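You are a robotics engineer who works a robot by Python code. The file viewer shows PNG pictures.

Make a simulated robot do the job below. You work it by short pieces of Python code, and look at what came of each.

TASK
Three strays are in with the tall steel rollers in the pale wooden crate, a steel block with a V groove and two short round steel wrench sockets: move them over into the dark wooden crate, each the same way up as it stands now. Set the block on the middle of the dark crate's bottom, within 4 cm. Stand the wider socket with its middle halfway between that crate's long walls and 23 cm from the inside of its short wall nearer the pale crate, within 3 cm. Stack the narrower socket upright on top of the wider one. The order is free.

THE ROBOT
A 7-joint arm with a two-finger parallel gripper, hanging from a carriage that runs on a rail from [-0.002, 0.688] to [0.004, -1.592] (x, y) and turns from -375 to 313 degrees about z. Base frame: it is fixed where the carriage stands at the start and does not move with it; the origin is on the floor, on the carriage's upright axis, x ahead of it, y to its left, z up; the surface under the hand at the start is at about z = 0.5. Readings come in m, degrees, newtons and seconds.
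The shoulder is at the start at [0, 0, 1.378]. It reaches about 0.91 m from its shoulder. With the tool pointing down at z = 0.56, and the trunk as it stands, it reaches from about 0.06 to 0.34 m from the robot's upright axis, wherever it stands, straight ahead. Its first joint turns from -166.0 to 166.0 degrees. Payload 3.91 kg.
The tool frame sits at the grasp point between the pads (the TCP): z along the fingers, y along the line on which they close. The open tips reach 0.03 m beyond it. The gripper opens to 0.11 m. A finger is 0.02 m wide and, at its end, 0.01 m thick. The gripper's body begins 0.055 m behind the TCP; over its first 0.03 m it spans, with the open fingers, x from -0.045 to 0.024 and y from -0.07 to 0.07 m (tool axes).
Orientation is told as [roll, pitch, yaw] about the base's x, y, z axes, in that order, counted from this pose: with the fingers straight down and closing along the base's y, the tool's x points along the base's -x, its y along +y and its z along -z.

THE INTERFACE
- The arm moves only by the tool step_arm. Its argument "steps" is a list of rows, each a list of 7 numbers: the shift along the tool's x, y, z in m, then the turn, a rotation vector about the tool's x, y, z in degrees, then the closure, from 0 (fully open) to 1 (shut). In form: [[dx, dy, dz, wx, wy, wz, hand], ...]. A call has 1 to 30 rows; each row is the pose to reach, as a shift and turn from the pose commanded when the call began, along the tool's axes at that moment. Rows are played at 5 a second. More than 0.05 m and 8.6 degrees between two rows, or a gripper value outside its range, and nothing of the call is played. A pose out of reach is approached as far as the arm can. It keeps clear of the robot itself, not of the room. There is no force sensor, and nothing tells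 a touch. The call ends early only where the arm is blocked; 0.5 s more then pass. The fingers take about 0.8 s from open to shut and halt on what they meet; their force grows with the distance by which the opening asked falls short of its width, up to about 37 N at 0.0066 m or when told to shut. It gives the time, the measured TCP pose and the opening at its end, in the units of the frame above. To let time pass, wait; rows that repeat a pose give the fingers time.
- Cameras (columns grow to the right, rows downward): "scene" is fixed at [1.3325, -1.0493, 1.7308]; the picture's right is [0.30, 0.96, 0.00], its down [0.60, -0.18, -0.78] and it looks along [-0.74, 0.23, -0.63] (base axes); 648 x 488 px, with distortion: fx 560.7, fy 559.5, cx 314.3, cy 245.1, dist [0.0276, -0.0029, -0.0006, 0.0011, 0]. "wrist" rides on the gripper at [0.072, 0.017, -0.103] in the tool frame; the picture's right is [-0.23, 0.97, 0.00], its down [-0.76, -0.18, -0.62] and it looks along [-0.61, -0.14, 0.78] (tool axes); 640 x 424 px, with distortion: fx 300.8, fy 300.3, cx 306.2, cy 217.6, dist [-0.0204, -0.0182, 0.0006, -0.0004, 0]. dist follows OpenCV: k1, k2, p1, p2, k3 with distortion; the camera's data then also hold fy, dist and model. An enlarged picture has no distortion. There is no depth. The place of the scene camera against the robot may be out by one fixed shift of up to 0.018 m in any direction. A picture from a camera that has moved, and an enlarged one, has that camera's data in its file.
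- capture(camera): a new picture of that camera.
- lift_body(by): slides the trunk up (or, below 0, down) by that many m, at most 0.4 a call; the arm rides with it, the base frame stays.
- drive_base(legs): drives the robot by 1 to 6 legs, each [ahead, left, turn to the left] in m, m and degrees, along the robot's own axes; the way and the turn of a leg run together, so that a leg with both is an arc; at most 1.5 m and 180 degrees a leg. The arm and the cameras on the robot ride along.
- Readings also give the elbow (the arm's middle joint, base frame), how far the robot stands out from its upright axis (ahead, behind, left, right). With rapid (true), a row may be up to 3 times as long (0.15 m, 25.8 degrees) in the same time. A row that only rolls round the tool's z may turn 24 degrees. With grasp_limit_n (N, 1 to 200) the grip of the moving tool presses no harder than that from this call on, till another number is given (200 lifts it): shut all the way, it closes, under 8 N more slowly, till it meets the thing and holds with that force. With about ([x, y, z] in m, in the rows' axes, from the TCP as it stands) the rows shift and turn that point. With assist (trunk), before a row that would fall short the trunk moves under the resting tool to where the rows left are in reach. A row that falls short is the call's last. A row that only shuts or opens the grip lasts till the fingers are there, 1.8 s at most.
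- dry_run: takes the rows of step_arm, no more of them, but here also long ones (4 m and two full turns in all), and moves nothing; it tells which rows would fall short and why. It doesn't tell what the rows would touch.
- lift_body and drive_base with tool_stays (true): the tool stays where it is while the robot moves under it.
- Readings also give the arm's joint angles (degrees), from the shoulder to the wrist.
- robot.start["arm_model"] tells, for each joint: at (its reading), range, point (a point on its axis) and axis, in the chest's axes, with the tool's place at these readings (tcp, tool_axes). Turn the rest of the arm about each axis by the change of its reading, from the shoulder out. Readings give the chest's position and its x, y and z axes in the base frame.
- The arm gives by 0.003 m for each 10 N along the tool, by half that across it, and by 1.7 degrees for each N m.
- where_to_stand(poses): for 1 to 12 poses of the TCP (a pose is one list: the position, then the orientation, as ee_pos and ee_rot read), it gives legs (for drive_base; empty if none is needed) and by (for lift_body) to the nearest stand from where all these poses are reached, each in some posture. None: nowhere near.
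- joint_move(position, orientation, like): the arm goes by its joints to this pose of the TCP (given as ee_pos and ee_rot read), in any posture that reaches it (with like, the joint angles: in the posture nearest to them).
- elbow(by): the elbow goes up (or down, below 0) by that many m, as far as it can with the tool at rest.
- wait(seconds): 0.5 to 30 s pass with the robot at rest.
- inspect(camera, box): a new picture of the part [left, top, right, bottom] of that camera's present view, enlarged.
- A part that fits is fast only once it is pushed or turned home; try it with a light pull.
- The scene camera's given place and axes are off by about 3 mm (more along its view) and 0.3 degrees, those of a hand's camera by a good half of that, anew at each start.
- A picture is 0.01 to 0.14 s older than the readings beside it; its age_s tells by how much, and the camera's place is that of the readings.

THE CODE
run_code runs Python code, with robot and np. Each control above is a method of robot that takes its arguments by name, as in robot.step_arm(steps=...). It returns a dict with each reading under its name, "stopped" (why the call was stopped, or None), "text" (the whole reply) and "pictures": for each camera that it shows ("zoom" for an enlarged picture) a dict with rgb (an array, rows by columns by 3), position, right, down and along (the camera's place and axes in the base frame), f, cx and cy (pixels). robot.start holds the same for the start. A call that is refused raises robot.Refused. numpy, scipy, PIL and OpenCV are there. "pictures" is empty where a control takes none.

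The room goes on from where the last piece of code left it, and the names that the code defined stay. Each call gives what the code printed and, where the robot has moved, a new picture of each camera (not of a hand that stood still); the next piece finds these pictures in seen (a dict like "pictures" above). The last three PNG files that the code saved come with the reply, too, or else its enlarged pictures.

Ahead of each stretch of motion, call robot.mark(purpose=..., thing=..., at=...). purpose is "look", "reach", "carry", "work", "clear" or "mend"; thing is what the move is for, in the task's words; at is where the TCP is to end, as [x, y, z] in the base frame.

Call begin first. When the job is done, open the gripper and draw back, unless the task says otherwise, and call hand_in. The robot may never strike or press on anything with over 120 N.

Request:
begin()

```text
The code runs in /workdir/runs/start0.
time_s: 0.0
ee_pos: [0.0442, -0.4685, 0.8857]
ee_rot: [-0.1, 0.0, 0.0]
finger_gap: 0.1102
joint angles: [97.0, 15.3, -15.2, 89.1, 4.1, -103.9, -81.3]
elbow: [-0.0023, -0.1269, 1.0429]
trunk travel left (down, up): [-0.3, 0.28]
robot x, y, heading: [0.001, 0.0016, 0.0]
stands out: [0.283, 0.094, 0.094, 0.539]
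chest position: [-0.0006, -0.0003, 1.3773]
chest axes: [[1.0, 0.0, 0.0], [0.0, 1.0, 0.0], [0.0, 0.0, 1.0]]
at 0 s; pictures: scene, wrist
```

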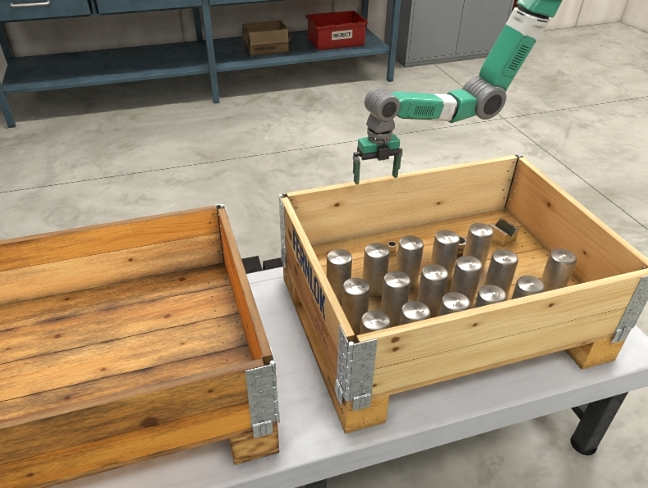

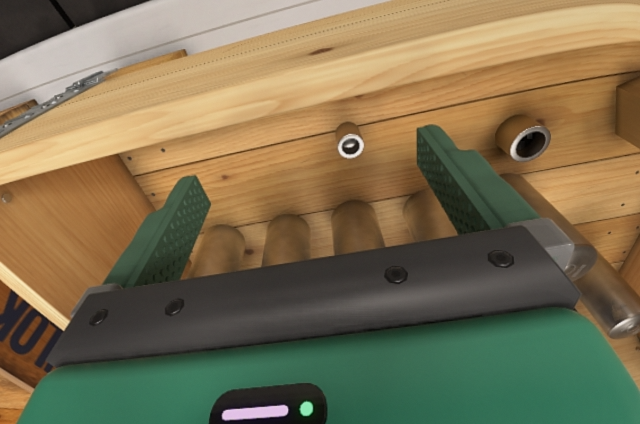

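```python
import pprint
s=robot.start
for k,v in s.items():
    if k!='pictures': print(k, v)
for c,p in s['pictures'].items():
    print(c,{k:(v if k!='rgb' else v.shape) for k,v in p.items()})
r1=robot.inspect(camera='scene',box=[370,195,540,300])
print({k:(v if k!='rgb' else v.shape) for k,v in r1['pictures']['zoom'].items()})
```

```text
stopped None
text time_s: 0.0
ee_pos: [0.0442, -0.4685, 0.8857]
ee_rot: [-0.1, 0.0, 0.0]
finger_gap: 0.1102
joint angles: [97.0, 15.3, -15.2, 89.1, 4.1, -103.9, -81.3]
elbow: [-0.0023, -0.1269, 1.0429]
trunk travel left (down, up): [-0.3, 0.28]
robot x, y, heading: [0.001, 0.0016, 0.0]
stands out: [0.283, 0.094, 0.094, 0.539]
chest position: [-0.0006, -0.0003, 1.3773]
chest axes: [[1.0, 0.0, 0.0], [0.0, 1.0, 0.0], [0.0, 0.0, 1.0]]
time_s 0.0
ee_pos [0.0442, -0.4685, 0.8857]
ee_rot [-0.1, 0.0, 0.0]
finger_gap 0.1102
joint angles [97.0, 15.3, -15.2, 89.1, 4.1, -103.9, -81.3]
elbow [-0.0023, -0.1269, 1.0429]
trunk travel left (down, up) [-0.3, 0.28]
robot x, y, heading [0.001, 0.0016, 0.0]
stands out [0.283, 0.094, 0.094, 0.539]
chest position [-0.0006, -0.0003, 1.3773]
chest axes [[1.0, 0.0, 0.0], [0.0, 1.0, 0.0], [0.0, 0.0, 1.0]]
arm_model {'at': [96.96, 15.28, -15.23, 89.13, 4.09, -103.86, -81.26], 'range': [[-164.0, 164.0], [-66.0, 124.0], [-147.0, 147.0], [2.0, 147.0], [-164.0, 164.0], [-115.0, 115.0], [-172.0, 172.0]], 'point': [[0.0, 0.0, 0.1028], [0.0, 0.0, 0.0], [-0.0034, -0.0279, -0.1029], [-0.0058, -0.1289, -0.3335], [0.0092, -0.2439, -0.3434], [0.0437, -0.4687, -0.2873], [0.0437, -0.4687, -0.3573]], 'axis': [[0.0, 0.0, -1.0], [-0.9926, 0.1212, 0.0], [-0.0319, -0.2617, -0.9646], [-0.9885, -0.1347, 0.0693], [0.1475, -0.9596, 0.2396], [-0.9884, -0.1519, 0.0001], [-0.0001, 0.0, -1.0]], 'slides': [False, False, False, False, False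, False, False], 'tcp': [0.0437, -0.4687, -0.4923], 'tool_axes': [[-1.0, 0.0, 0.0001], [0.0, 1.0, 0.0], [-0.0001, 0.0, -1.0]]}
scene {'position': array([ 1.3325, -1.0493,  1.7308]), 'right': array([0.2952, 0.9554, 0.    ]), 'down': array([ 0.5986, -0.185 , -0.7794]), 'along': array([-0.7446,  0.2301, -0.6265]), 'f': 560.7, 'cx': 314.3, 'cy': 245.1, 'fy': 559.5, 'dist': array([ 0.0276, -0.0029, -0.0006,  0.0011,  0.    ]), 'model': 'radial', 'age_s': 0.107, 'rgb': (488, 648, 3)}
wrist {'position': array([-0.0297, -0.4517,  0.9882]), 'right': array([ 0.2281,  0.9737, -0.0012]), 'down': array([ 0.7625, -0.1779,  0.6221]), 'along': array([ 0.6055, -0.1428, -0.7829]), 'f': 300.8, 'cx': 306.2, 'cy': 217.6, 'fy': 300.3, 'dist': array([-0.0204, -0.0182,  0.0006, -0.0004,  0.    ]), 'model': 'radial', 'age_s': 0.113, 'rgb': (424, 640, 3)}
{'position': array([ 1.3325, -1.0493,  1.7308]), 'right': array([0.2952, 0.9554, 0.    ]), 'down': array([ 0.5986, -0.185 , -0.7794]), 'along': array([-0.7446,  0.2301, -0.6265]), 'f': 2152.7, 'cx': -213.7, 'cy': 234.4, 'age_s': 0.107, 'rgb': (488, 648, 3)}
at 0 s; pictures: 002_zoom.png
```

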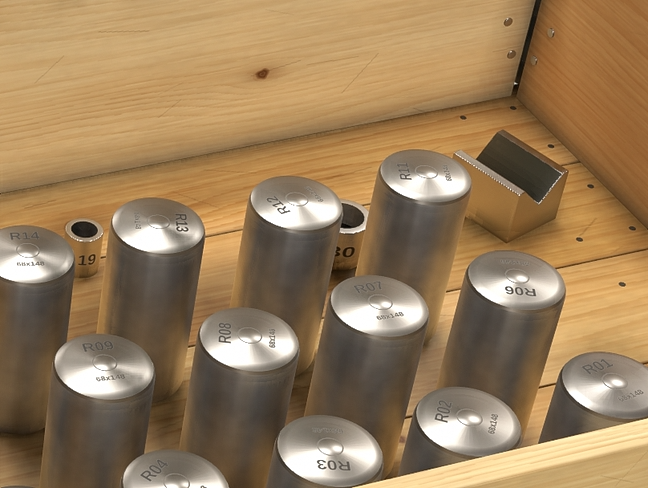

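```python
import cv2, os
from PIL import Image
from scipy.spatial.transform import Rotation as R
def ray(p,u,v):
    f=p['f']; fy=p.get('fy',f)
    if 'dist' in p and p.get('dist') is not None:
        K=np.array([[f,0,p['cx']],[0,fy,p['cy']],[0,0,1]])
        x,y=cv2.undistortPoints(np.array([[[u,v]]],float),K,np.array(p['dist'],float))[0,0]
    else:
        x=(u-p['cx'])/f; y=(v-p['cy'])/fy
    d=x*np.array(p['right'])+y*np.array(p['down'])+np.array(p['along'])
    return np.array(p['position']),d/np.linalg.norm(d)
def onz(p,u,v,z):
    o,d=ray(p,u,v); return o+d*(z-o[2])/d[2]
def proj(p,X):
    X=np.atleast_2d(X)-np.array(p['position'])
    c=np.stack([X@p['right'],X@p['down'],X@p['along']],1)
    f=p['f']; fy=p.get('fy',f)
    K=np.array([[f,0,p['cx']],[0,fy,p['cy']],[0,0,1]])
    dist=np.array(p['dist'],float) if p.get('dist') is not None else np.zeros(5)
    return cv2.projectPoints(c,np.zeros(3),np.zeros(3),K,dist)[0][:,0]
def tri(rays):
    A=np.zeros((3,3));b=np.zeros(3)
    for o,d in rays:
        M=np.eye(3)-np.outer(d,d);A+=M;b+=M@o
    X=np.linalg.solve(A,b)
    return X,[float(np.linalg.norm(np.cross(X-o,d))) for o,d in rays]
Z={}
def zoom(name,cam,box):
    Z[name]=robot.inspect(camera=cam,box=box)['pictures']['zoom']; return Z[name]
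Z['a']=r1['pictures']['zoom']
S0=s['pictures']['scene'];W0=s['pictures']['wrist']
zoom('blk','scene',[440,200,548,281])
zoom('s19','scene',[340,210,448,291])
zoom('w_s','wrist',[310,70,570,242])
```

```text
at 0 s; pictures: 003_zoom.png, 004_zoom.png, 005_zoom.png
```

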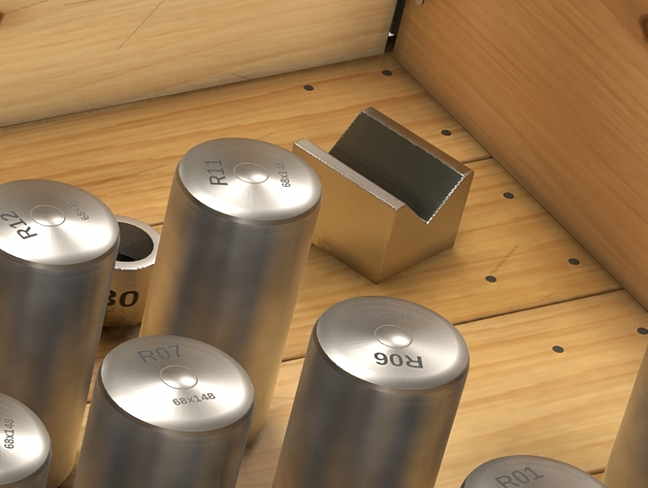

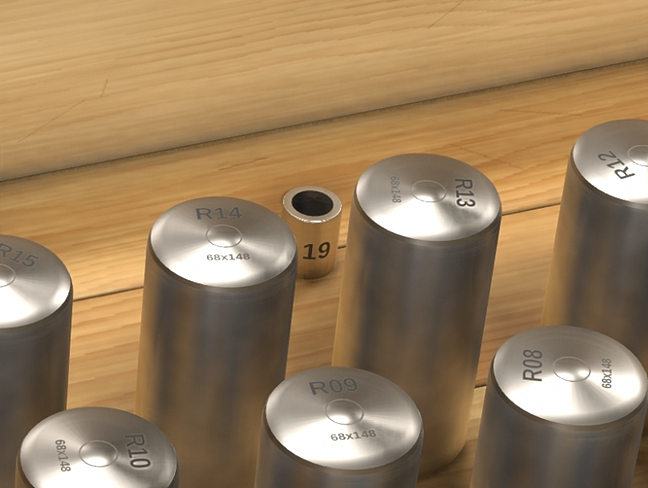

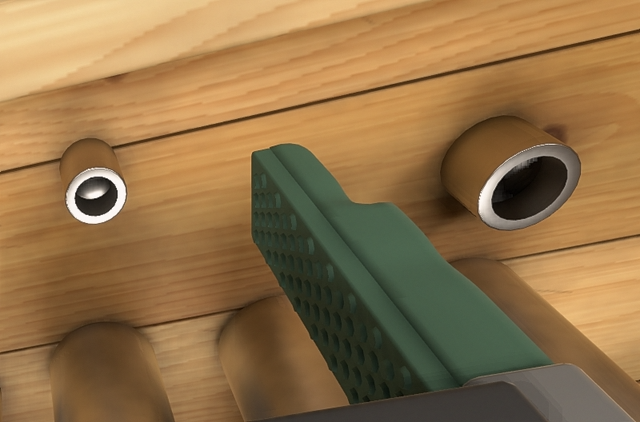

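```python
print('s19 top',tri([ray(Z['s19'],312.5,203),ray(Z['w_s'],96,196)]))
print('s30 top',tri([ray(Z['blk'],122,242),ray(Z['w_s'],529,187)]))
zoom('dark','scene',[0,180,340,436])
zoom('dark2','scene',[130,300,380,488])
zoom('pale','scene',[270,130,648,430])
```

```text
s19 top (array([ 0.12999063, -0.43366391,  0.66590428]), [0.002887584106652637, 0.0028875841066525795])
s30 top (array([ 0.17429868, -0.22653868,  0.66370534]), [0.0020031869581368703, 0.0020031869581367007])
at 0 s; pictures: 006_zoom.png, 007_zoom.png, 008_zoom.png
```

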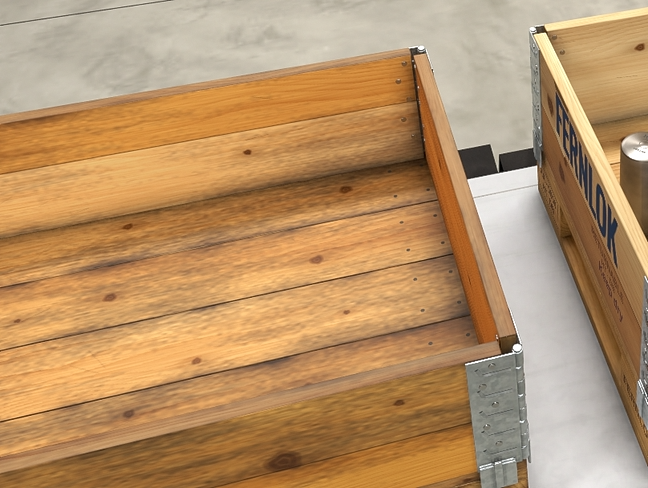

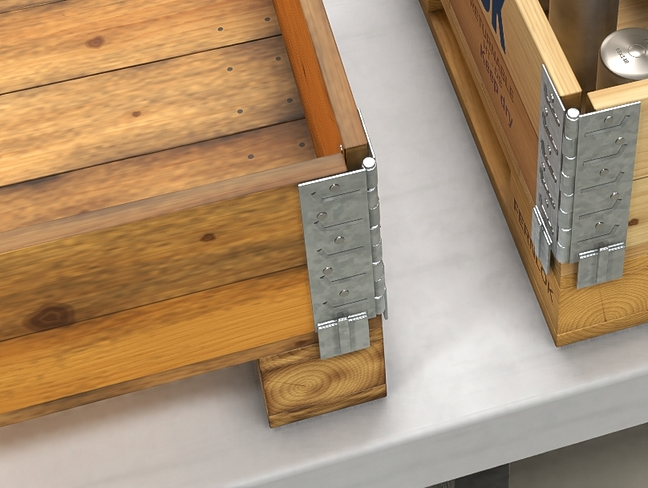

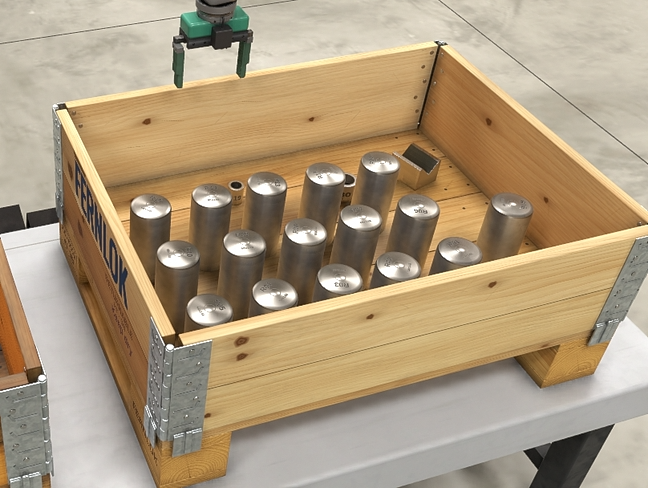

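```python
zoom('grip','scene',[325,110,433,191])
zoom('pc1','scene',[250,170,358,251])
zoom('pc2','scene',[470,140,600,238])
```

```text
at 0 s; pictures: 009_zoom.png, 010_zoom.png, 011_zoom.png
```

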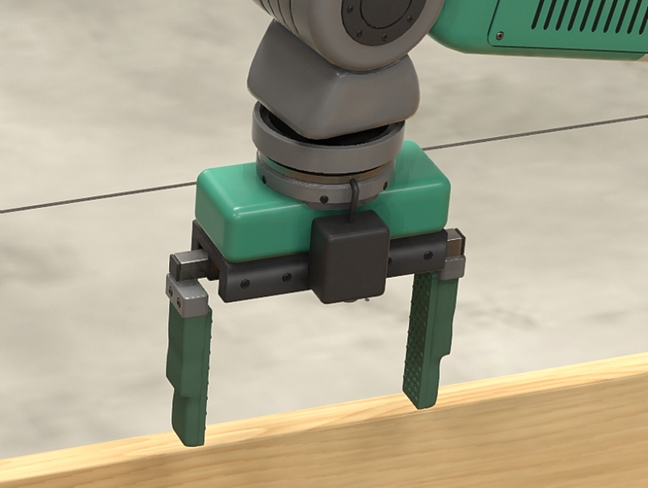

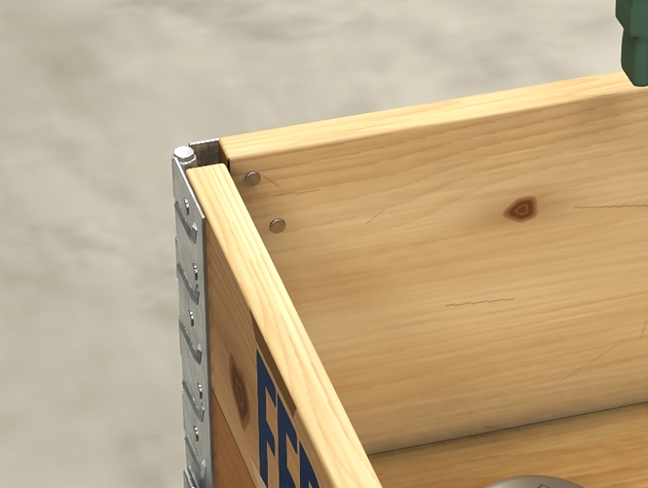

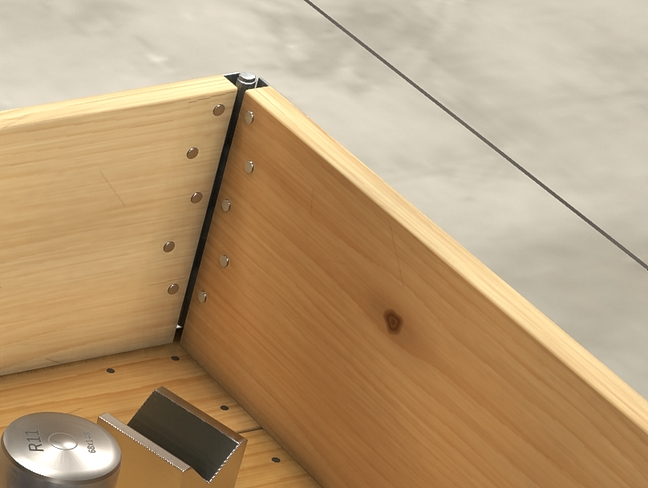

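```python
zoom('w_l','wrist',[0,40,260,212])
zoom('w_r','wrist',[420,0,640,146])
zoom('w_r2','wrist',[420,150,640,350])
```

```text
at 0 s; pictures: 012_zoom.png, 013_zoom.png, 014_zoom.png
```

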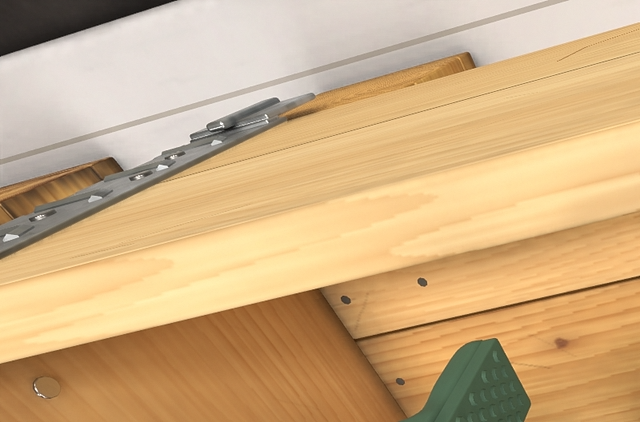

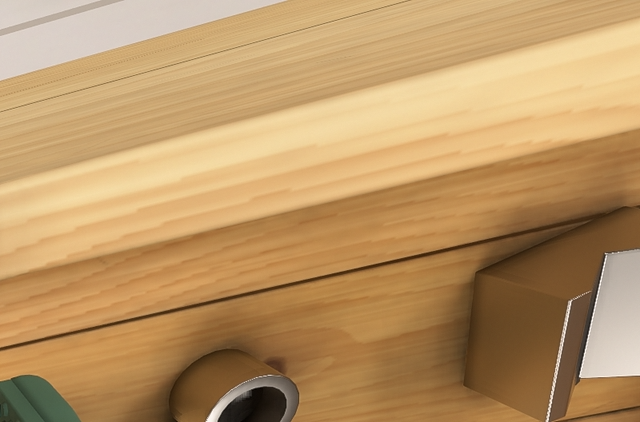

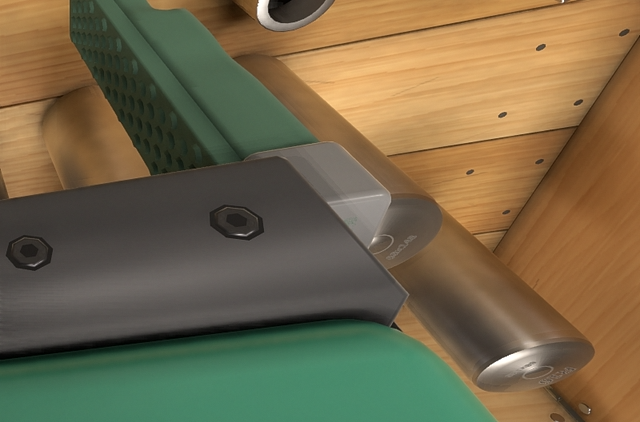

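```python
def draw(p,pts,name,lines=None,scale=2):
    im=cv2.resize(np.ascontiguousarray(p['rgb']),None,fx=scale,fy=scale,interpolation=cv2.INTER_CUBIC)
    if pts is not None and len(pts):
        for u,v in proj(p,np.array(pts)):
            cv2.circle(im,(int((u+.5)*scale),int((v+.5)*scale)),3,(255,0,0),-1)
    for L in lines or []:
        q=proj(p,np.array(L))
        cv2.polylines(im,[((q+.5)*scale).astype(np.int32)],False,(0,0,255),1,cv2.LINE_AA)
    Image.fromarray(im).save(name)
T=np.array([0.0442,-0.4685,0.8857])
pts=[T+[dx,sy*dy,-0.03] for dx in(-.01,.01) for sy in(-1,1) for dy in(.0551,.0651)]
draw(Z['grip'],pts,'g.png')
draw(W0,pts,'w.png')
print(proj(Z['grip'],np.array(pts)))
# nails
print(tri([ray(Z['blk'],491,279),ray(Z['w_r2'],541,47)]))
print(tri([ray(Z['blk'],558,349),ray(Z['w_r2'],541,47)]))
print(tri([ray(Z['blk'],642,330),ray(Z['w_r2'],624,33)]))
print(tri([ray(Z['pale'],510,203),ray(Z['w_r2'],537,370)]))
print(tri([ray(Z['blk'],295,144),ray(Z['w_r'],570,300)]))
print(tri([ray(Z['blk'],250,173),ray(Z['w_r2'],378,243)]))
```

```text
[[181.09016821 416.07294128]
 [161.71390419 419.33327033]
 [391.06168777 380.74227877]
 [409.79858694 377.58953185]
 [195.62552179 437.33520786]
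 [176.09166219 440.6557551 ]
 [407.27241458 401.35749935]
 [426.15593225 398.14750328]]
(array([ 0.25193819, -0.0607594 ,  0.65818423]), [0.003320858192608538, 0.0033208581926086147])
(array([ 0.27727808, -0.02788857,  0.62672256]), [0.0007633434906610622, 0.0007633434906611368])
(array([0.27728585, 0.02163002, 0.62723819]), [0.0005838715623833157, 0.0005838715623831963])
(array([ 0.43137748, -0.0859858 ,  0.77630988]), [0.0003854594492992472, 0.00038545944929921377])
(array([ 0.13891803, -0.10704118,  0.67522388]), [0.0007864789469355088, 0.0007864789469353583])
(array([ 0.26740051, -0.22987858,  0.77636577]), [0.0010747897918863601, 0.0010747897918865325])
at 0 s; pictures: g.png, w.png
```

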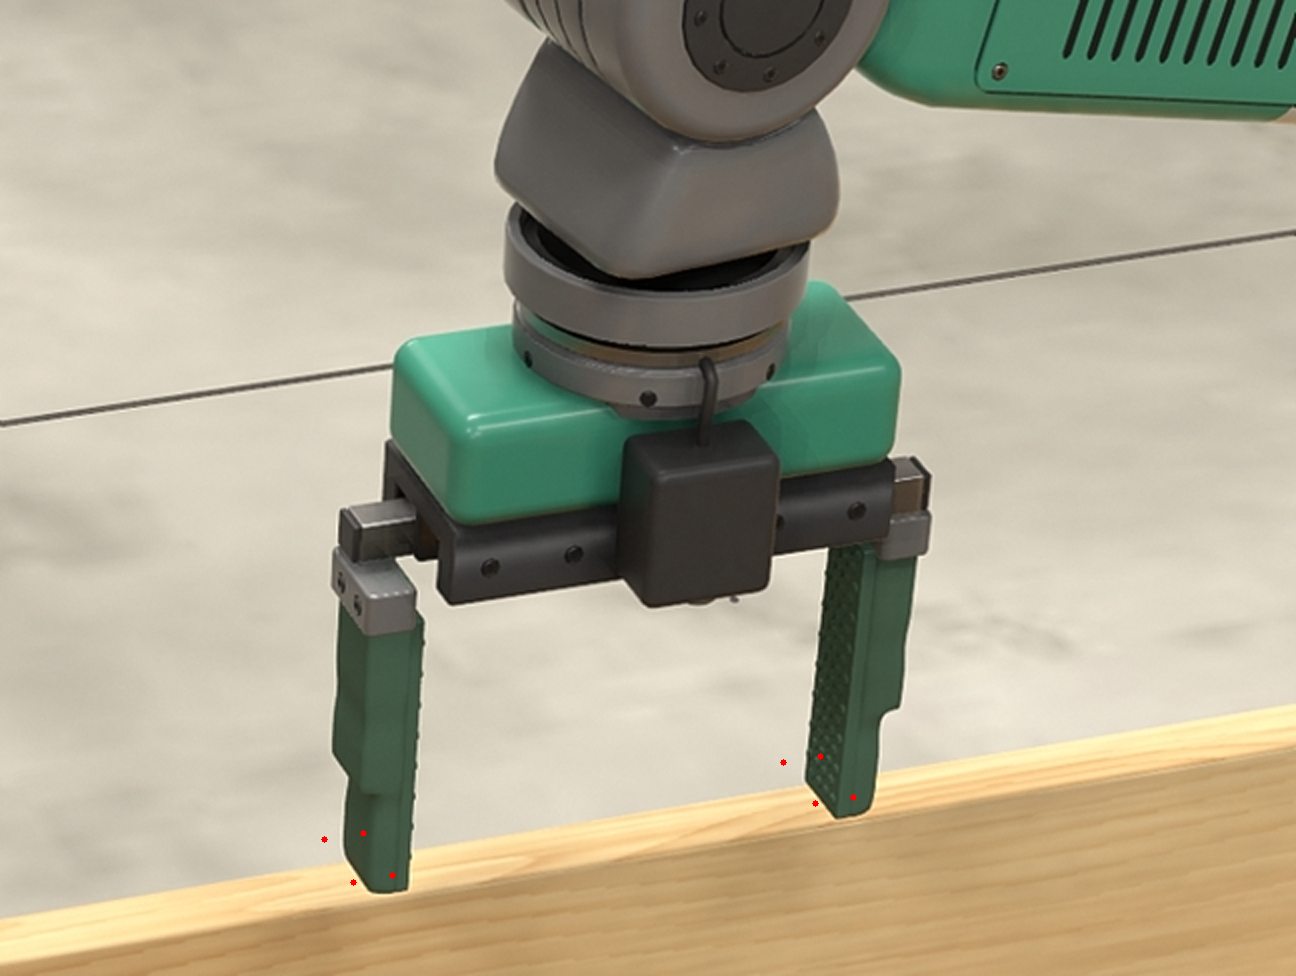

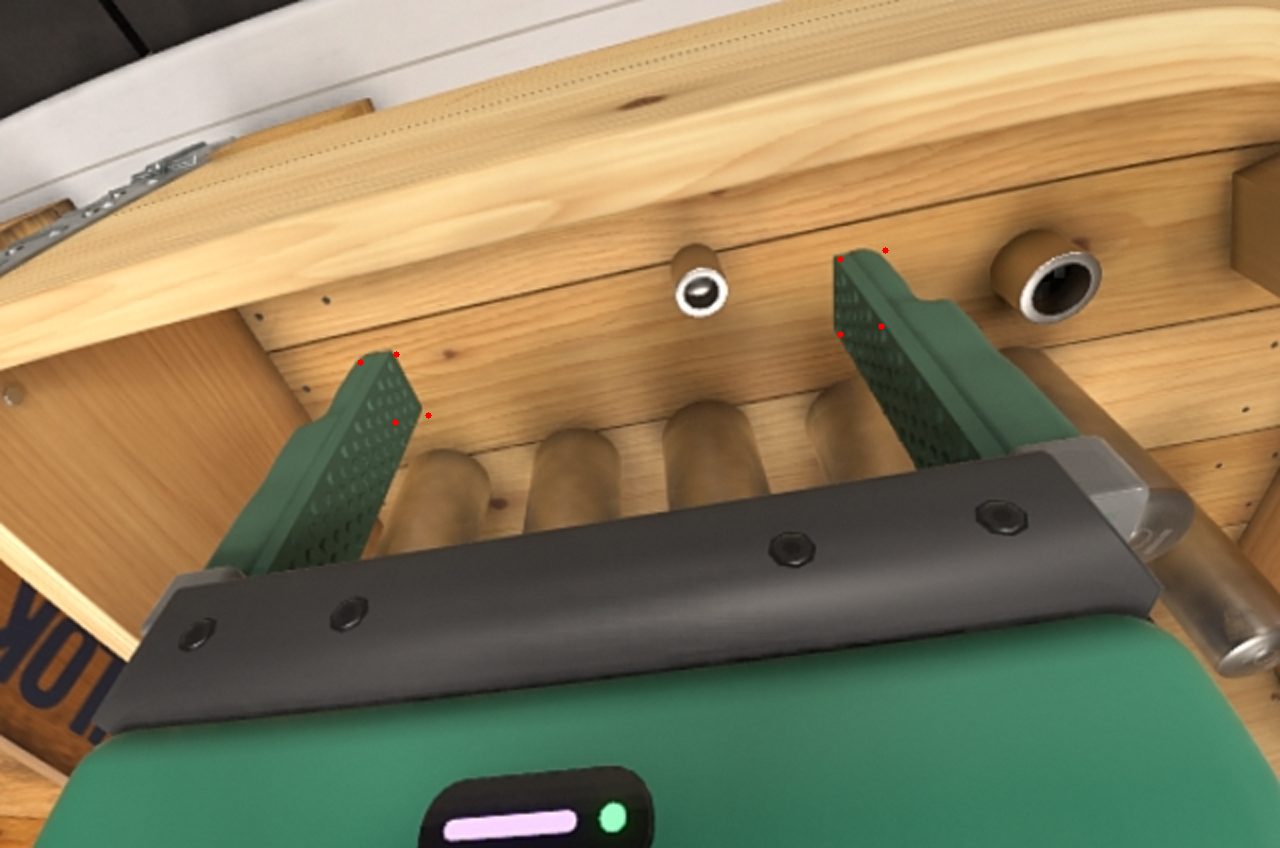

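```python
zoom('w19','wrist',[300,108,406,178])
zoom('w30','wrist',[470,102,576,172])
zoom('s30','scene',[435,225,489,266])
```

```text
at 0 s; pictures: 015_zoom.png, 016_zoom.png, 017_zoom.png
```

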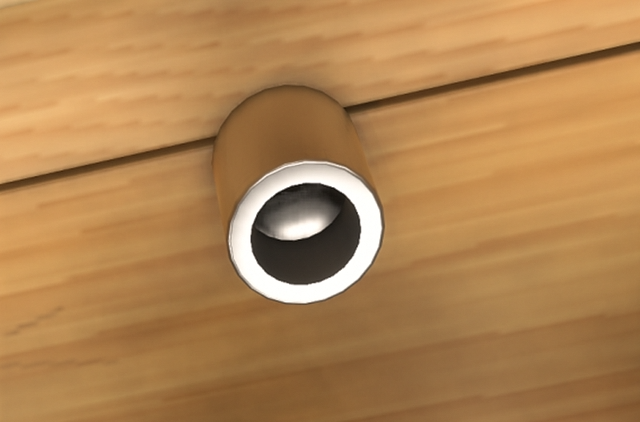

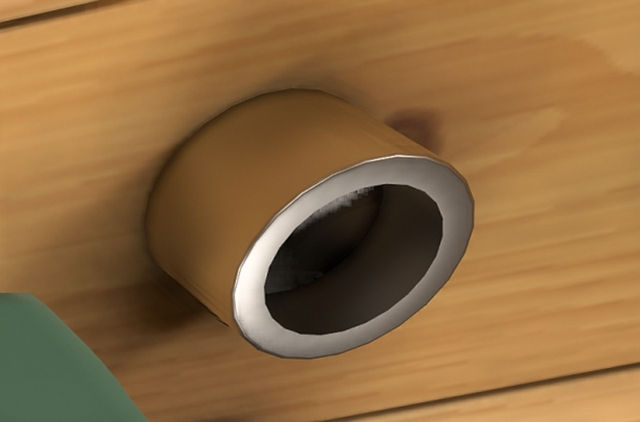

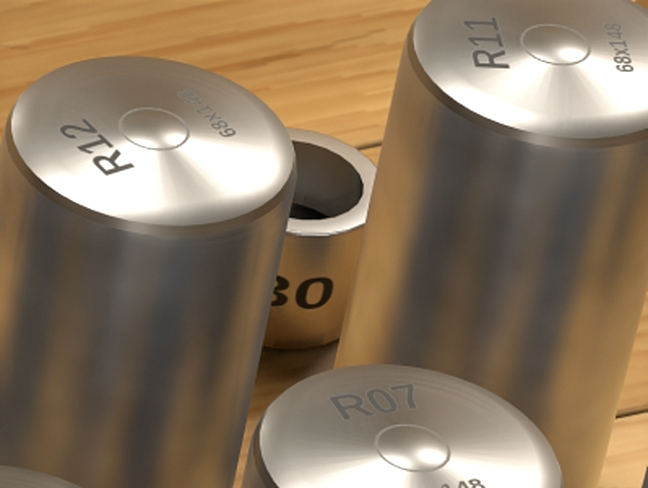

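```python
def fitc(p,px,z):
    P=np.array([onz(p,u,v,z)[:2] for u,v in px])
    A=np.c_[2*P,np.ones(len(P))];b=(P**2).sum(1)
    c=np.linalg.lstsq(A,b,rcond=None)[0];r=np.sqrt(c[2]+c[0]**2+c[1]**2)
    return c[:2].round(4),round(2*r,4),np.round(np.linalg.norm(P-c[:2],axis=1)-r,4)
for z in(.66,.665,.67,.675):
  print(z)
  print(' 19 out',fitc(Z['w19'],[(228,240),(384,222),(310,160),(302,304),(250,186),(362,279),(362,179),(248,284)],z))
  print(' 19 in',fitc(Z['w19'],[(251,238),(361,226),(309,183),(303,284)],z))
  print(' 30 out',fitc(Z['w30'],[(232,303),(474,208),(398,155),(300,359),(290,205),(420,307),(250,343),(455,170)],z))
  print(' 30 in',fitc(Z['w30'],[(265,291),(443,222),(388,184),(315,334)],z))
print('19 base',fitc(Z['w19'],[(213,160),(290,85),(240,103),(335,100),(222,125)],.628))
print('30 base',fitc(Z['w30'],[(146,225),(300,89),(200,130),(160,175),(250,98),(160,268)],.628))
roll={'R11':(Z['blk'],250,173),'R12':(Z['blk'],48,215),'R07':(Z['blk'],179,376),'R06':(Z['blk'],393,336),'R13':(Z['s19'],428,191),'R14':(Z['s19'],223,236),'R15':(Z['s19'],-3,275),'R09':(Z['s19'],344,411),'R08':(Z['s19'],571,369),'R10':(Z['s19'],98,453),'R01':(Z['pale'],510,203)}
RP={k:onz(*v,.776) for k,v in roll.items()}
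for k,v in RP.items():print(k,v.round(4))
print('block top',[onz(Z['blk'],u,v,.675).round(4) for u,v in[(294,144),(303,139),(405,204),(396,209),(368,107),(362,111),(473,171),(465,175)]])
print('block base',[onz(Z['blk'],u,v,.628).round(4) for u,v in[(377,283),(453,245)]],[onz(Z['w_r'],u,v,.628).round(4) for u,v in[(476,272),(465,385),(625,208)]])
print('pale floor corner',onz(Z['pc2'],180,343,.628),onz(Z['pc1'],372,455,.628),onz(Z['w_l'],322,290,.628),onz(Z['w_l'],405,418,.628))
for z in (.80,.81,.82,.83):
    print(z,onz(Z['pc2'],240,89,z).round(4),onz(Z['pc1'],226,163,z).round(4),onz(Z['w_l'],0,362,z).round(4),onz(Z['w_l'],640,212,z).round(4),onz(Z['w_l'],0,287,z).round(4))
```

```text
0.66
 19 out (array([ 0.1321, -0.436 ]), np.float64(0.0305), array([ 0.    ,  0.    ,  0.    , -0.0001,  0.0002,  0.0002, -0.0002,
       -0.0002]))
 19 in (array([ 0.1322, -0.436 ]), np.float64(0.0215), array([ 0.    ,  0.    , -0.0001, -0.    ]))
 30 out (array([ 0.1769, -0.2265]), np.float64(0.0458), array([ 0.0002,  0.0002,  0.0002,  0.0001, -0.0006, -0.0005,  0.0002,
        0.0002]))
 30 in (array([ 0.177 , -0.2261]), np.float64(0.034), array([ 0.,  0., -0., -0.]))
0.665
 19 out (array([ 0.1296, -0.4363]), np.float64(0.03), array([ 0.    ,  0.    ,  0.    , -0.0001,  0.0002,  0.0002, -0.0002,
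       -0.0002]))
 19 in (array([ 0.1297, -0.4363]), np.float64(0.0211), array([ 0.,  0., -0., -0.]))
 30 out (array([ 0.1738, -0.23  ]), np.float64(0.0451), array([ 0.0002,  0.0002,  0.0002,  0.0001, -0.0006, -0.0005,  0.0002,
        0.0002]))
 30 in (array([ 0.1738, -0.2296]), np.float64(0.0334), array([ 0.,  0., -0., -0.]))
0.67
 19 out (array([ 0.1272, -0.4365]), np.float64(0.0296), array([ 0.    ,  0.    ,  0.    , -0.0001,  0.0002,  0.0002, -0.0002,
       -0.0002]))
 19 in (array([ 0.1272, -0.4365]), np.float64(0.0208), array([ 0.,  0., -0., -0.]))
 30 out (array([ 0.1706, -0.2334]), np.float64(0.0444), array([ 0.0002,  0.0002,  0.0002,  0.0001, -0.0006, -0.0005,  0.0002,
        0.0002]))
 30 in (array([ 0.1707, -0.233 ]), np.float64(0.0329), array([ 0.,  0., -0., -0.]))
0.675
 19 out (array([ 0.1247, -0.4367]), np.float64(0.0291), array([ 0.    ,  0.    ,  0.    , -0.0001,  0.0001,  0.0002, -0.0002,
       -0.0001]))
 19 in (array([ 0.1248, -0.4367]), np.float64(0.0205), array([ 0.,  0., -0., -0.]))
 30 out (array([ 0.1675, -0.2368]), np.float64(0.0437), array([ 0.0002,  0.0002,  0.0002,  0.0001, -0.0006, -0.0005,  0.0002,
        0.0002]))
 30 in (array([ 0.1675, -0.2365]), np.float64(0.0324), array([ 0.,  0., -0., -0.]))
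19 base (array([ 0.1291, -0.4364]), np.float64(0.03), array([-0.    , -0.0001,  0.0001,  0.    ,  0.    ]))
30 base (array([ 0.1738, -0.2296]), np.float64(0.0464), array([-0.0002, -0.0002, -0.0001,  0.0001,  0.0003,  0.0001]))
R11 [ 0.2661 -0.2281  0.776 ]
R12 [ 0.2671 -0.3336  0.776 ]
R07 [ 0.3866 -0.3331  0.776 ]
R06 [ 0.3903 -0.2294  0.776 ]
R13 [ 0.262  -0.4409  0.776 ]
R14 [ 0.2646 -0.5423  0.776 ]
R15 [ 0.2604 -0.648   0.776 ]
R09 [ 0.388  -0.5378  0.776 ]
R08 [ 0.392  -0.4343  0.776 ]
R10 [ 0.3817 -0.6459  0.776 ]
R01 [ 0.4308 -0.0851  0.776 ]
block top [array([ 0.1378, -0.1063,  0.675 ]), array([ 0.1353, -0.0995,  0.675 ]), array([ 0.2   , -0.0791,  0.675 ]), array([ 0.2023, -0.0858,  0.675 ]), array([ 0.1203, -0.0514,  0.675 ]), array([ 0.1225, -0.0564,  0.675 ]), array([ 0.1859, -0.03  ,  0.675 ]), array([ 0.1877, -0.0359,  0.675 ])]
block base [array([ 0.2041, -0.0867,  0.628 ]), array([ 0.188 , -0.0312,  0.628 ])] [array([ 0.1374, -0.1105,  0.628 ]), array([ 0.2036, -0.0901,  0.628 ]), array([ 0.1212, -0.053 ,  0.628 ])]
pale floor corner [0.02620276 0.03369992 0.628     ] [ 0.02231469 -0.65196741  0.628     ] [ 0.08778044 -0.73357806  0.628     ] [ 0.18398057 -0.73640757  0.628     ]
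0.8 [-0.0132  0.0617  0.8   ] [-0.0147 -0.7157  0.8   ] [ 0.0304 -0.7189  0.8   ] [ 0.0309 -0.4961  0.8   ] [ 0.0083 -0.6945  0.8   ]
0.81 [0.0012 0.0498 0.81  ] [-2.000e-04 -7.192e-01  8.100e-01] [ 0.0272 -0.7047  0.81  ] [ 0.0276 -0.4937  0.81  ] [ 0.0063 -0.6816  0.81  ]
0.82 [0.0157 0.0379 0.82  ] [ 0.0142 -0.7228  0.82  ] [ 0.024  -0.6905  0.82  ] [ 0.0244 -0.4914  0.82  ] [ 0.0043 -0.6687  0.82  ]
0.83 [0.0301 0.0259 0.83  ] [ 0.0287 -0.7264  0.83  ] [ 0.0208 -0.6763  0.83  ] [ 0.0212 -0.489   0.83  ] [ 0.0023 -0.6558  0.83  ]
at 0 s; pictures: none, as the robot has not moved
```

```python
zoom('dc1','scene',[160,190,268,271])
zoom('dc2','scene',[200,320,308,401])
zoom('dc3','scene',[0,225,270,428])
```

```text
at 0 s; pictures: 018_zoom.png, 019_zoom.png, 020_zoom.png
```

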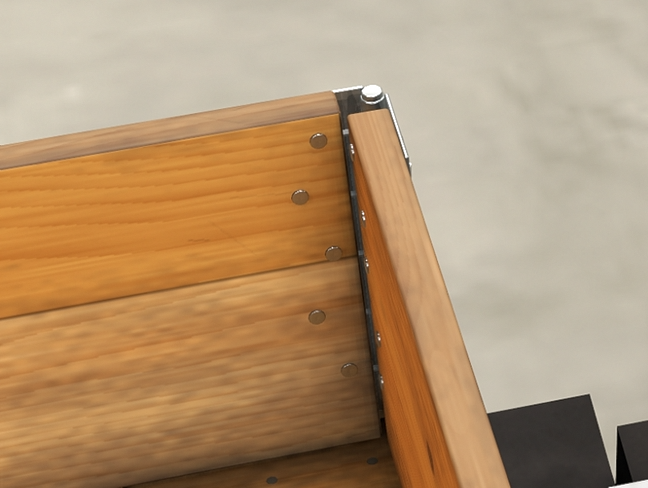

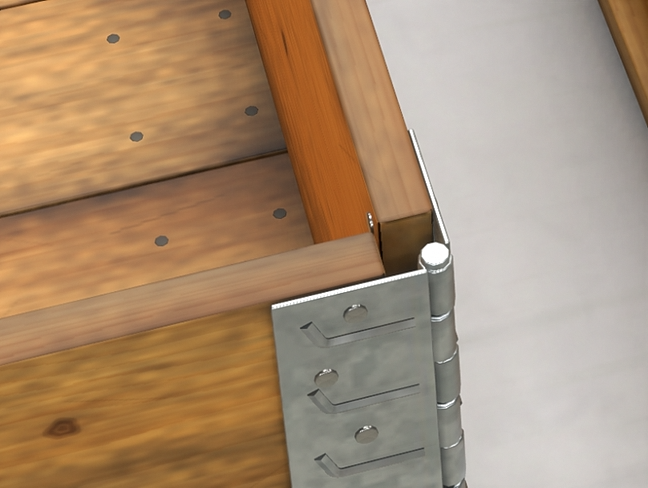

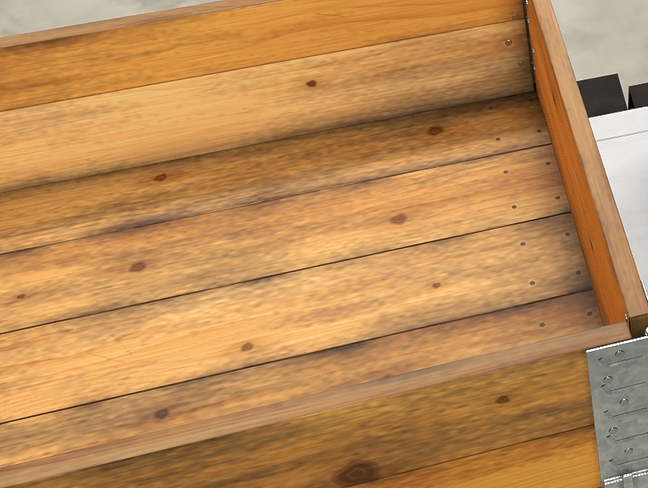

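```python
zoom('pc3','scene',[305,300,413,381])
zoom('pc4','scene',[540,230,648,311])
zoom('arm','scene',[340,0,580,181])
```

```text
at 0 s; pictures: 021_zoom.png, 022_zoom.png, 023_zoom.png
```

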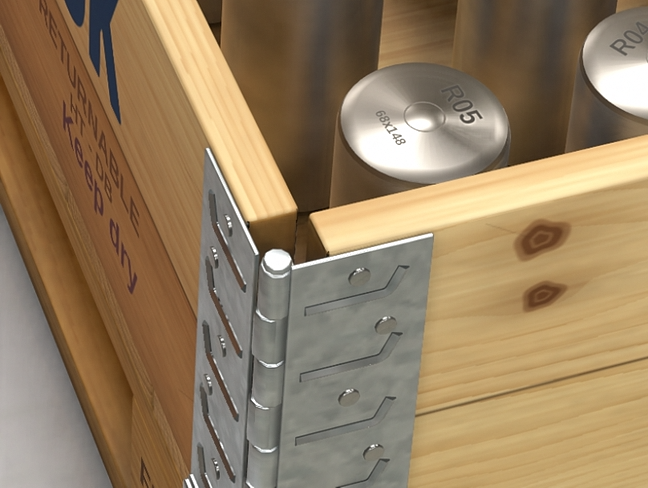

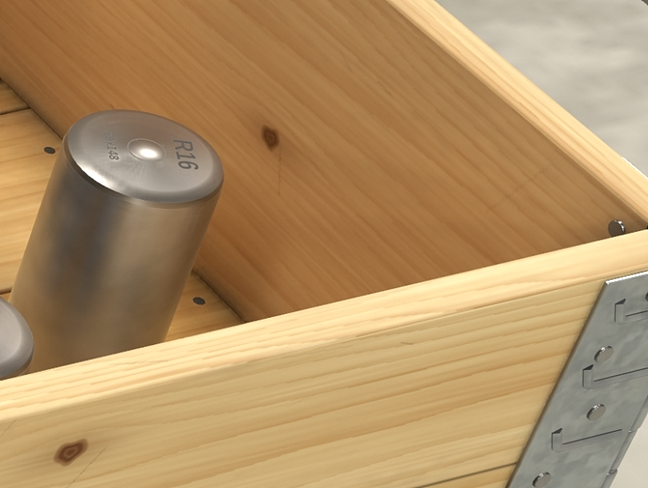

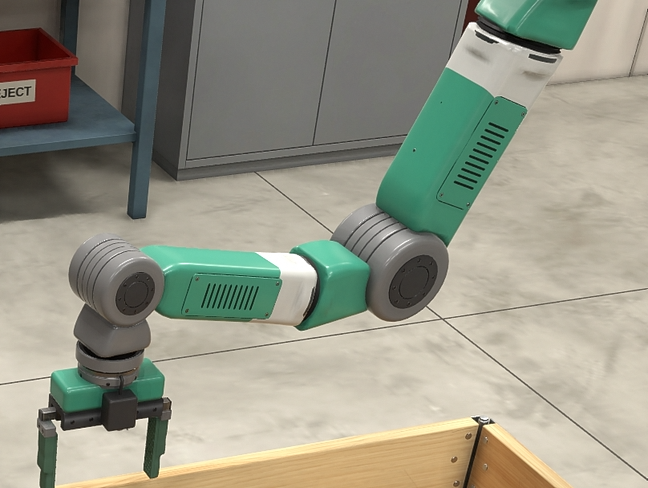

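```python
zt=.826
print('pale inner top',[onz(Z[k],u,v,zt).round(4) for k,u,v in[('pc2',240,89),('pc1',226,163),('pc3',303,211),('pc4',648,228),('pc4',388,0),('pc4',0,380)]])
print('dark inner top',[onz(Z[k],u,v,zt).round(4) for k,u,v in[('dc1',344,113),('dc1',0,168),('dc3',0,48),('dc2',376,230),('dc2',0,314),('dc3',0,466),('dc2',310,0),('dc1',460,488)]])
print('dark floor',[onz(Z[k],u,v,.628).round(4) for k,u,v in[('dc1',386,436),('dc1',130,486),('dc3',0,190),('dc2',246,0),('dc2',314,243)]])
print('table',[onz(Z[k],u,v,.5).round(4) for k,u,v in[('dark2',271,428),('dark2',386,397),('dark2',557,346),('pale',541,388),('pale',593,373)]])
am=s['arm_model']
def fk(q):
    Tm=np.eye(4);pts=[]
    for i in range(7):
        a=np.array(am['axis'][i]);a=a/np.linalg.norm(a);p=np.array(am['point'][i])
        pts.append((Tm@np.r_[p,1])[:3])
        M=np.eye(4);M[:3,:3]=R.from_rotvec(a*np.radians(q[i]-am['at'][i])).as_matrix();M[:3,3]=p-M[:3,:3]@p
        Tm=Tm@M
    return (Tm@np.r_[am['tcp'],1])[:3],Tm[:3,:3]@np.array(am['tool_axes']).T,np.array(pts)
R0=np.diag([-1.,1,-1])
def Rt(rpy): return R.from_euler('xyz',rpy,degrees=True).as_matrix()@R0
print(fk(am['at']))
print(robot.where_to_stand(poses=[[.162,-.07,.665,0,0,17],[.162,-.07,.9,0,0,17]])['text'])
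```

```text
pale inner top [array([0.0244, 0.0307, 0.826 ]), array([ 0.0229, -0.725 ,  0.826 ]), array([ 0.578 , -0.7237,  0.826 ]), array([0.5817, 0.0317, 0.826 ]), array([0.4226, 0.0344, 0.826 ]), array([ 0.5809, -0.2722,  0.826 ])]
dark inner top [array([ 0.0216, -0.9282,  0.826 ]), array([ 0.0186, -1.0855,  0.826 ]), array([ 0.0185, -1.4876,  0.826 ]), array([ 0.5812, -0.9283,  0.826 ]), array([ 0.579 , -1.0566,  0.826 ]), array([ 0.5783, -1.4253,  0.826 ]), array([ 0.4686, -0.927 ,  0.826 ]), array([ 0.2982, -0.9273,  0.826 ])]
dark floor [array([ 0.0218, -0.9285,  0.628 ]), array([ 0.0222, -1.0562,  0.628 ]), array([ 0.015 , -1.5519,  0.628 ]), array([ 0.2711, -0.9276,  0.628 ]), array([ 0.4159, -0.928 ,  0.628 ])]
table [array([ 0.6033, -1.0201,  0.5   ]), array([ 0.6043, -0.9128,  0.5   ]), array([ 0.6009, -0.744 ,  0.5   ]), array([ 0.6033, -0.0606,  0.5   ]), array([0.6024, 0.0458, 0.5   ])]
(array([ 0.0437, -0.4687, -0.4923]), array([[-1.e+00,  0.e+00, -1.e-04],
       [ 0.e+00,  1.e+00,  0.e+00],
       [ 1.e-04,  0.e+00, -1.e+00]]), array([[ 0.    ,  0.    ,  0.1028],
       [ 0.    ,  0.    ,  0.    ],
       [-0.0034, -0.0279, -0.1029],
       [-0.0058, -0.1289, -0.3335],
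       [ 0.0092, -0.2439, -0.3434],
       [ 0.0437, -0.4687, -0.2873],
       [ 0.0437, -0.4687, -0.3573]]))
legs: []
by: 0.0
at 0 s; pictures: scene, wrist
```

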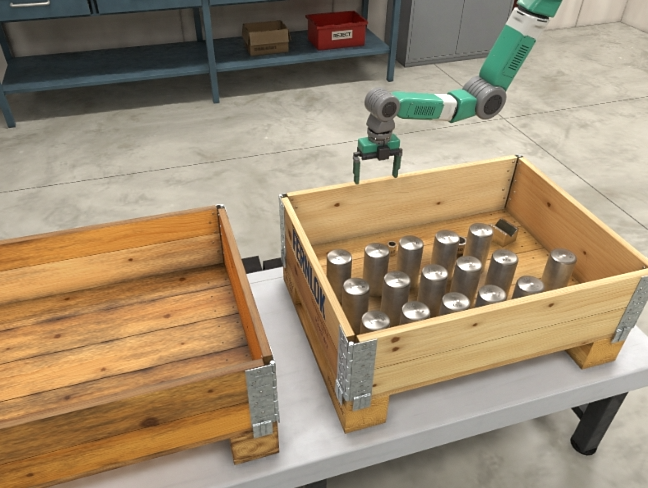

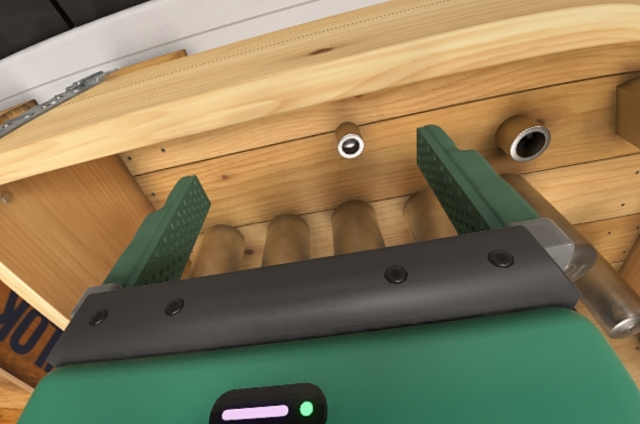

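```python
from scipy.interpolate import PchipInterpolator, CubicSpline
st={'pos':np.array(s['ee_pos']),'yaw':0.0,'hand':0.0,'last':s}
def upd(r):
    st['pos']=np.array(r['ee_pos']);st['last']=r
    print({k:r.get(k) for k in('stopped','time_s','ee_pos','ee_rot','finger_gap','joint angles','elbow','chest position')})
    return r
def gapc(g): return float(np.clip(1-g/0.11,0,1))
def bez(P,n=400):
    P=np.array(P,float);t=np.linspace(0,1,n)[:,None,None];Q=np.repeat(P[None],n,0)
    while Q.shape[1]>1: Q=Q[:,:-1]*(1-t)+Q[:,1:]*t
    return Q[:,0]
def rounded(W,rad):
    W=[np.array(w,float) for w in W];out=[W[0][None]]
    for i in range(1,len(W)-1):
        a,b,c=W[i-1],W[i],W[i+1];r=rad[i-1] if hasattr(rad,'__len__') else rad
        la,lc=np.linalg.norm(a-b),np.linalg.norm(c-b)
        p=b+(a-b)/la*min(r,la*(1 if i==1 else .5));q=b+(c-b)/lc*min(r,lc*(1 if i==len(W)-2 else .5))
        out.append(bez([p,b,q],60))
    out.append(W[-1][None]);return np.vstack(out)
def plan(W,yaw=None,hand=None,rad=.08,vmax=.045,acc=.014,dec=.010,yaw_span=(0,1),hand_span=(0,1),n=None):
    C=rounded([st['pos']]+list(W),rad)
    d=np.r_[0,np.cumsum(np.linalg.norm(np.diff(C,axis=0),axis=1))];L=d[-1]
    for N in range(1,31):
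        k=np.arange(N);v=np.minimum(vmax,np.minimum(acc*(k+1),dec*(N-k-.5)))
        if v.sum()>=L and (n is None or N>=n):break
    else: raise ValueError('too long')
    sdist=np.cumsum(v)/v.sum()*L
    P=np.stack([np.interp(sdist,d,C[:,i]) for i in range(3)],1)
    sm=lambda x:(lambda u:u*u*(3-2*u))(np.clip(x,0,1))
    fr=(np.arange(N)+1)/N
    yaw=st['yaw'] if yaw is None else yaw;hand=st['hand'] if hand is None else hand
    Y=st['yaw']+(yaw-st['yaw'])*sm((fr-yaw_span[0])/(yaw_span[1]-yaw_span[0]))
    H=st['hand']+(hand-st['hand'])*np.clip((fr-hand_span[0])/(hand_span[1]-hand_span[0]),0,1)
    return [(p,y,h) for p,y,h in zip(P,Y,H)]
def rows(pl):
    Rc=Rt([0,0,st['yaw']])
    return [[*map(float,Rc.T@(p-st['pos'])),0.,0.,float(-(y-st['yaw'])),float(h)] for p,y,h in pl]
def go(pl,**kw):
    r=robot.step_arm(steps=rows(pl),**kw);st['yaw']=float(pl[-1][1]);st['hand']=float(pl[-1][2]);return upd(r)
BL=np.array([.1625,-.0705]);BY=17.0
pl=plan([[.15,-.20,.886],[*BL,.86],[*BL,.79]],yaw=BY,hand=gapc(.092),rad=.09,hand_span=(.3,.8))
for p,y,h in pl:print(p.round(3),round(y,1),round(h,2))
print(robot.dry_run(steps=rows(pl))['text'])
```

```text
[ 0.049 -0.456  0.886] 0.2 0.0
[ 0.059 -0.43   0.886] 0.9 0.0
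[ 0.074 -0.392  0.886] 2.0 0.0
[ 0.091 -0.351  0.886] 3.4 0.0
[ 0.107 -0.31   0.886] 5.0 0.02
[ 0.123 -0.269  0.886] 6.7 0.04
[ 0.137 -0.227  0.884] 8.5 0.07
[ 0.148 -0.184  0.881] 10.3 0.09
[ 0.156 -0.141  0.874] 12.0 0.11
[ 0.16  -0.101  0.859] 13.6 0.14
[ 0.162 -0.079  0.833] 15.0 0.16
[ 0.162 -0.072  0.81 ] 16.1 0.16
[ 0.162 -0.071  0.795] 16.8 0.16
[ 0.162 -0.07   0.79 ] 17.0 0.16
every row is in reach
at 0 s; pictures: scene, wrist
```

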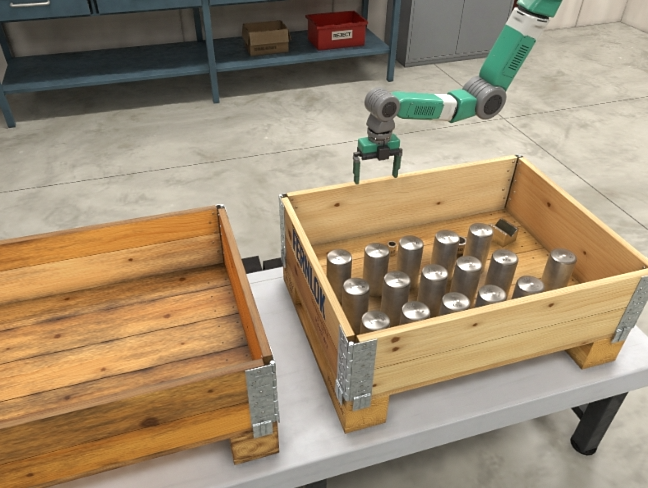

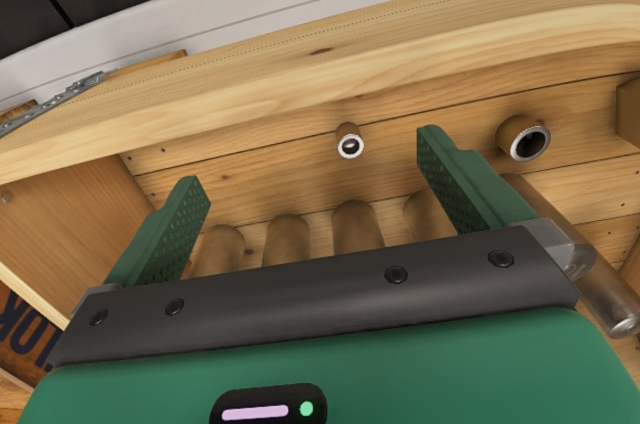

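```python
robot.mark(purpose='reach',thing='steel block with a V groove',at=[.1625,-.0705,.665])
r=go(pl)
W1=robot.capture(camera='wrist')['pictures']['wrist']
zoom('b1','wrist',[230,10,470,169])
```

```text
{'stopped': None, 'time_s': 3.2, 'ee_pos': [0.1616, -0.0714, 0.7895], 'ee_rot': [0.2, -0.1, 16.7], 'finger_gap': 0.092, 'joint angles': [78.3, -40.7, -23.7, 118.6, -15.4, -80.9, -74.0], 'elbow': [-0.0252, 0.2056, 1.0861], 'chest position': [-0.0006, -0.0003, 1.3774]}
at 3 s; pictures: scene, wrist, 030_zoom.png
```

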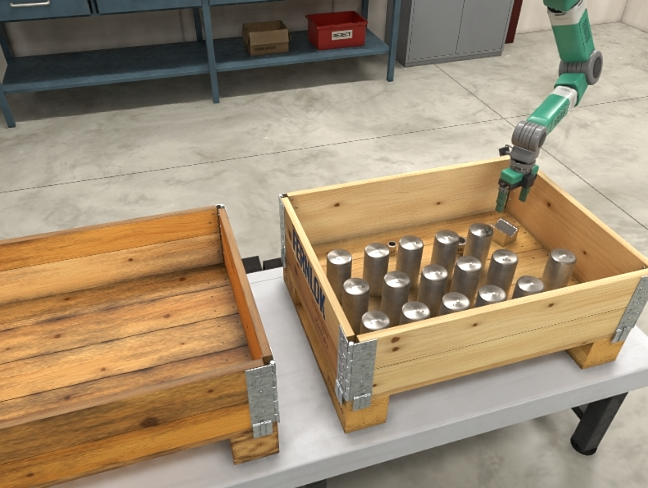

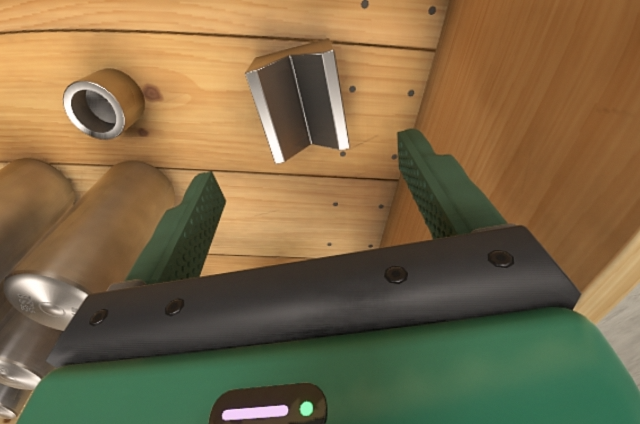

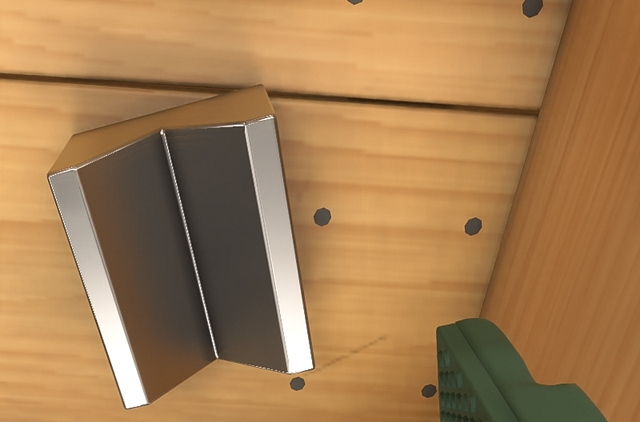

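```python
c=np.array([onz(Z['b1'],u,v,.675) for u,v in[(48,175),(274,115),(314,370),(125,409)]]);print(c.round(4),c.mean(0))
print([np.degrees(np.arctan2(*(c[b]-c[a])[[1,0]])) for a,b in[(0,3),(1,2),(0,1),(3,2)]],[np.linalg.norm(c[b]-c[a]) for a,b in[(0,3),(1,2),(0,1),(3,2)]])
print([onz(Z['b1'],u,v,.628).round(4) for u,v in[(74,135),(263,85),(538,113)]])
print(tri([ray(Z['b1'],48,175),ray(Z['w_r'],569,301)]),tri([ray(Z['b1'],74,135),ray(Z['w_r'],476,272)]))
print(tri([ray(Z['b1'],48,175),ray(Z['blk'],293,144)]),tri([ray(Z['b1'],314,370),ray(Z['blk'],474,171)]))
zoom('w30b','wrist',[45,60,165,140])
zoom('cam','scene',[465,125,573,206])
```

```text
[[ 0.139  -0.1132  0.675 ]
 [ 0.1216 -0.0557  0.675 ]
 [ 0.1896 -0.0352  0.675 ]
 [ 0.2066 -0.0932  0.675 ]] [ 0.16418549 -0.0743533   0.675     ]
[np.float64(16.515842577243237), np.float64(16.777228182449374), np.float64(106.89727991167715), np.float64(106.34366359486287)] [np.float64(0.07043959996385084), np.float64(0.07102197347230188), np.float64(0.06009537418926661), np.float64(0.060418319201457536)]
[array([ 0.1381, -0.1126,  0.628 ]), array([ 0.1212, -0.0556,  0.628 ]), array([0.1234, 0.0288, 0.628 ])]
(array([ 0.13762225, -0.1124296 ,  0.67890874]), [0.000490816530851342, 0.0004908165308512731]) (array([ 0.1372111 , -0.11215912,  0.62973071]), [0.0006154434124854867, 0.0006154434124854309])
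(array([ 0.13965607, -0.11106906,  0.67790007]), [0.002116288912697791, 0.002116288912697735]) (array([ 0.18916518, -0.03428594,  0.67792591]), [0.001653237503940146, 0.001653237503940148])
at 3 s; pictures: 032_zoom.png, 033_zoom.png
```

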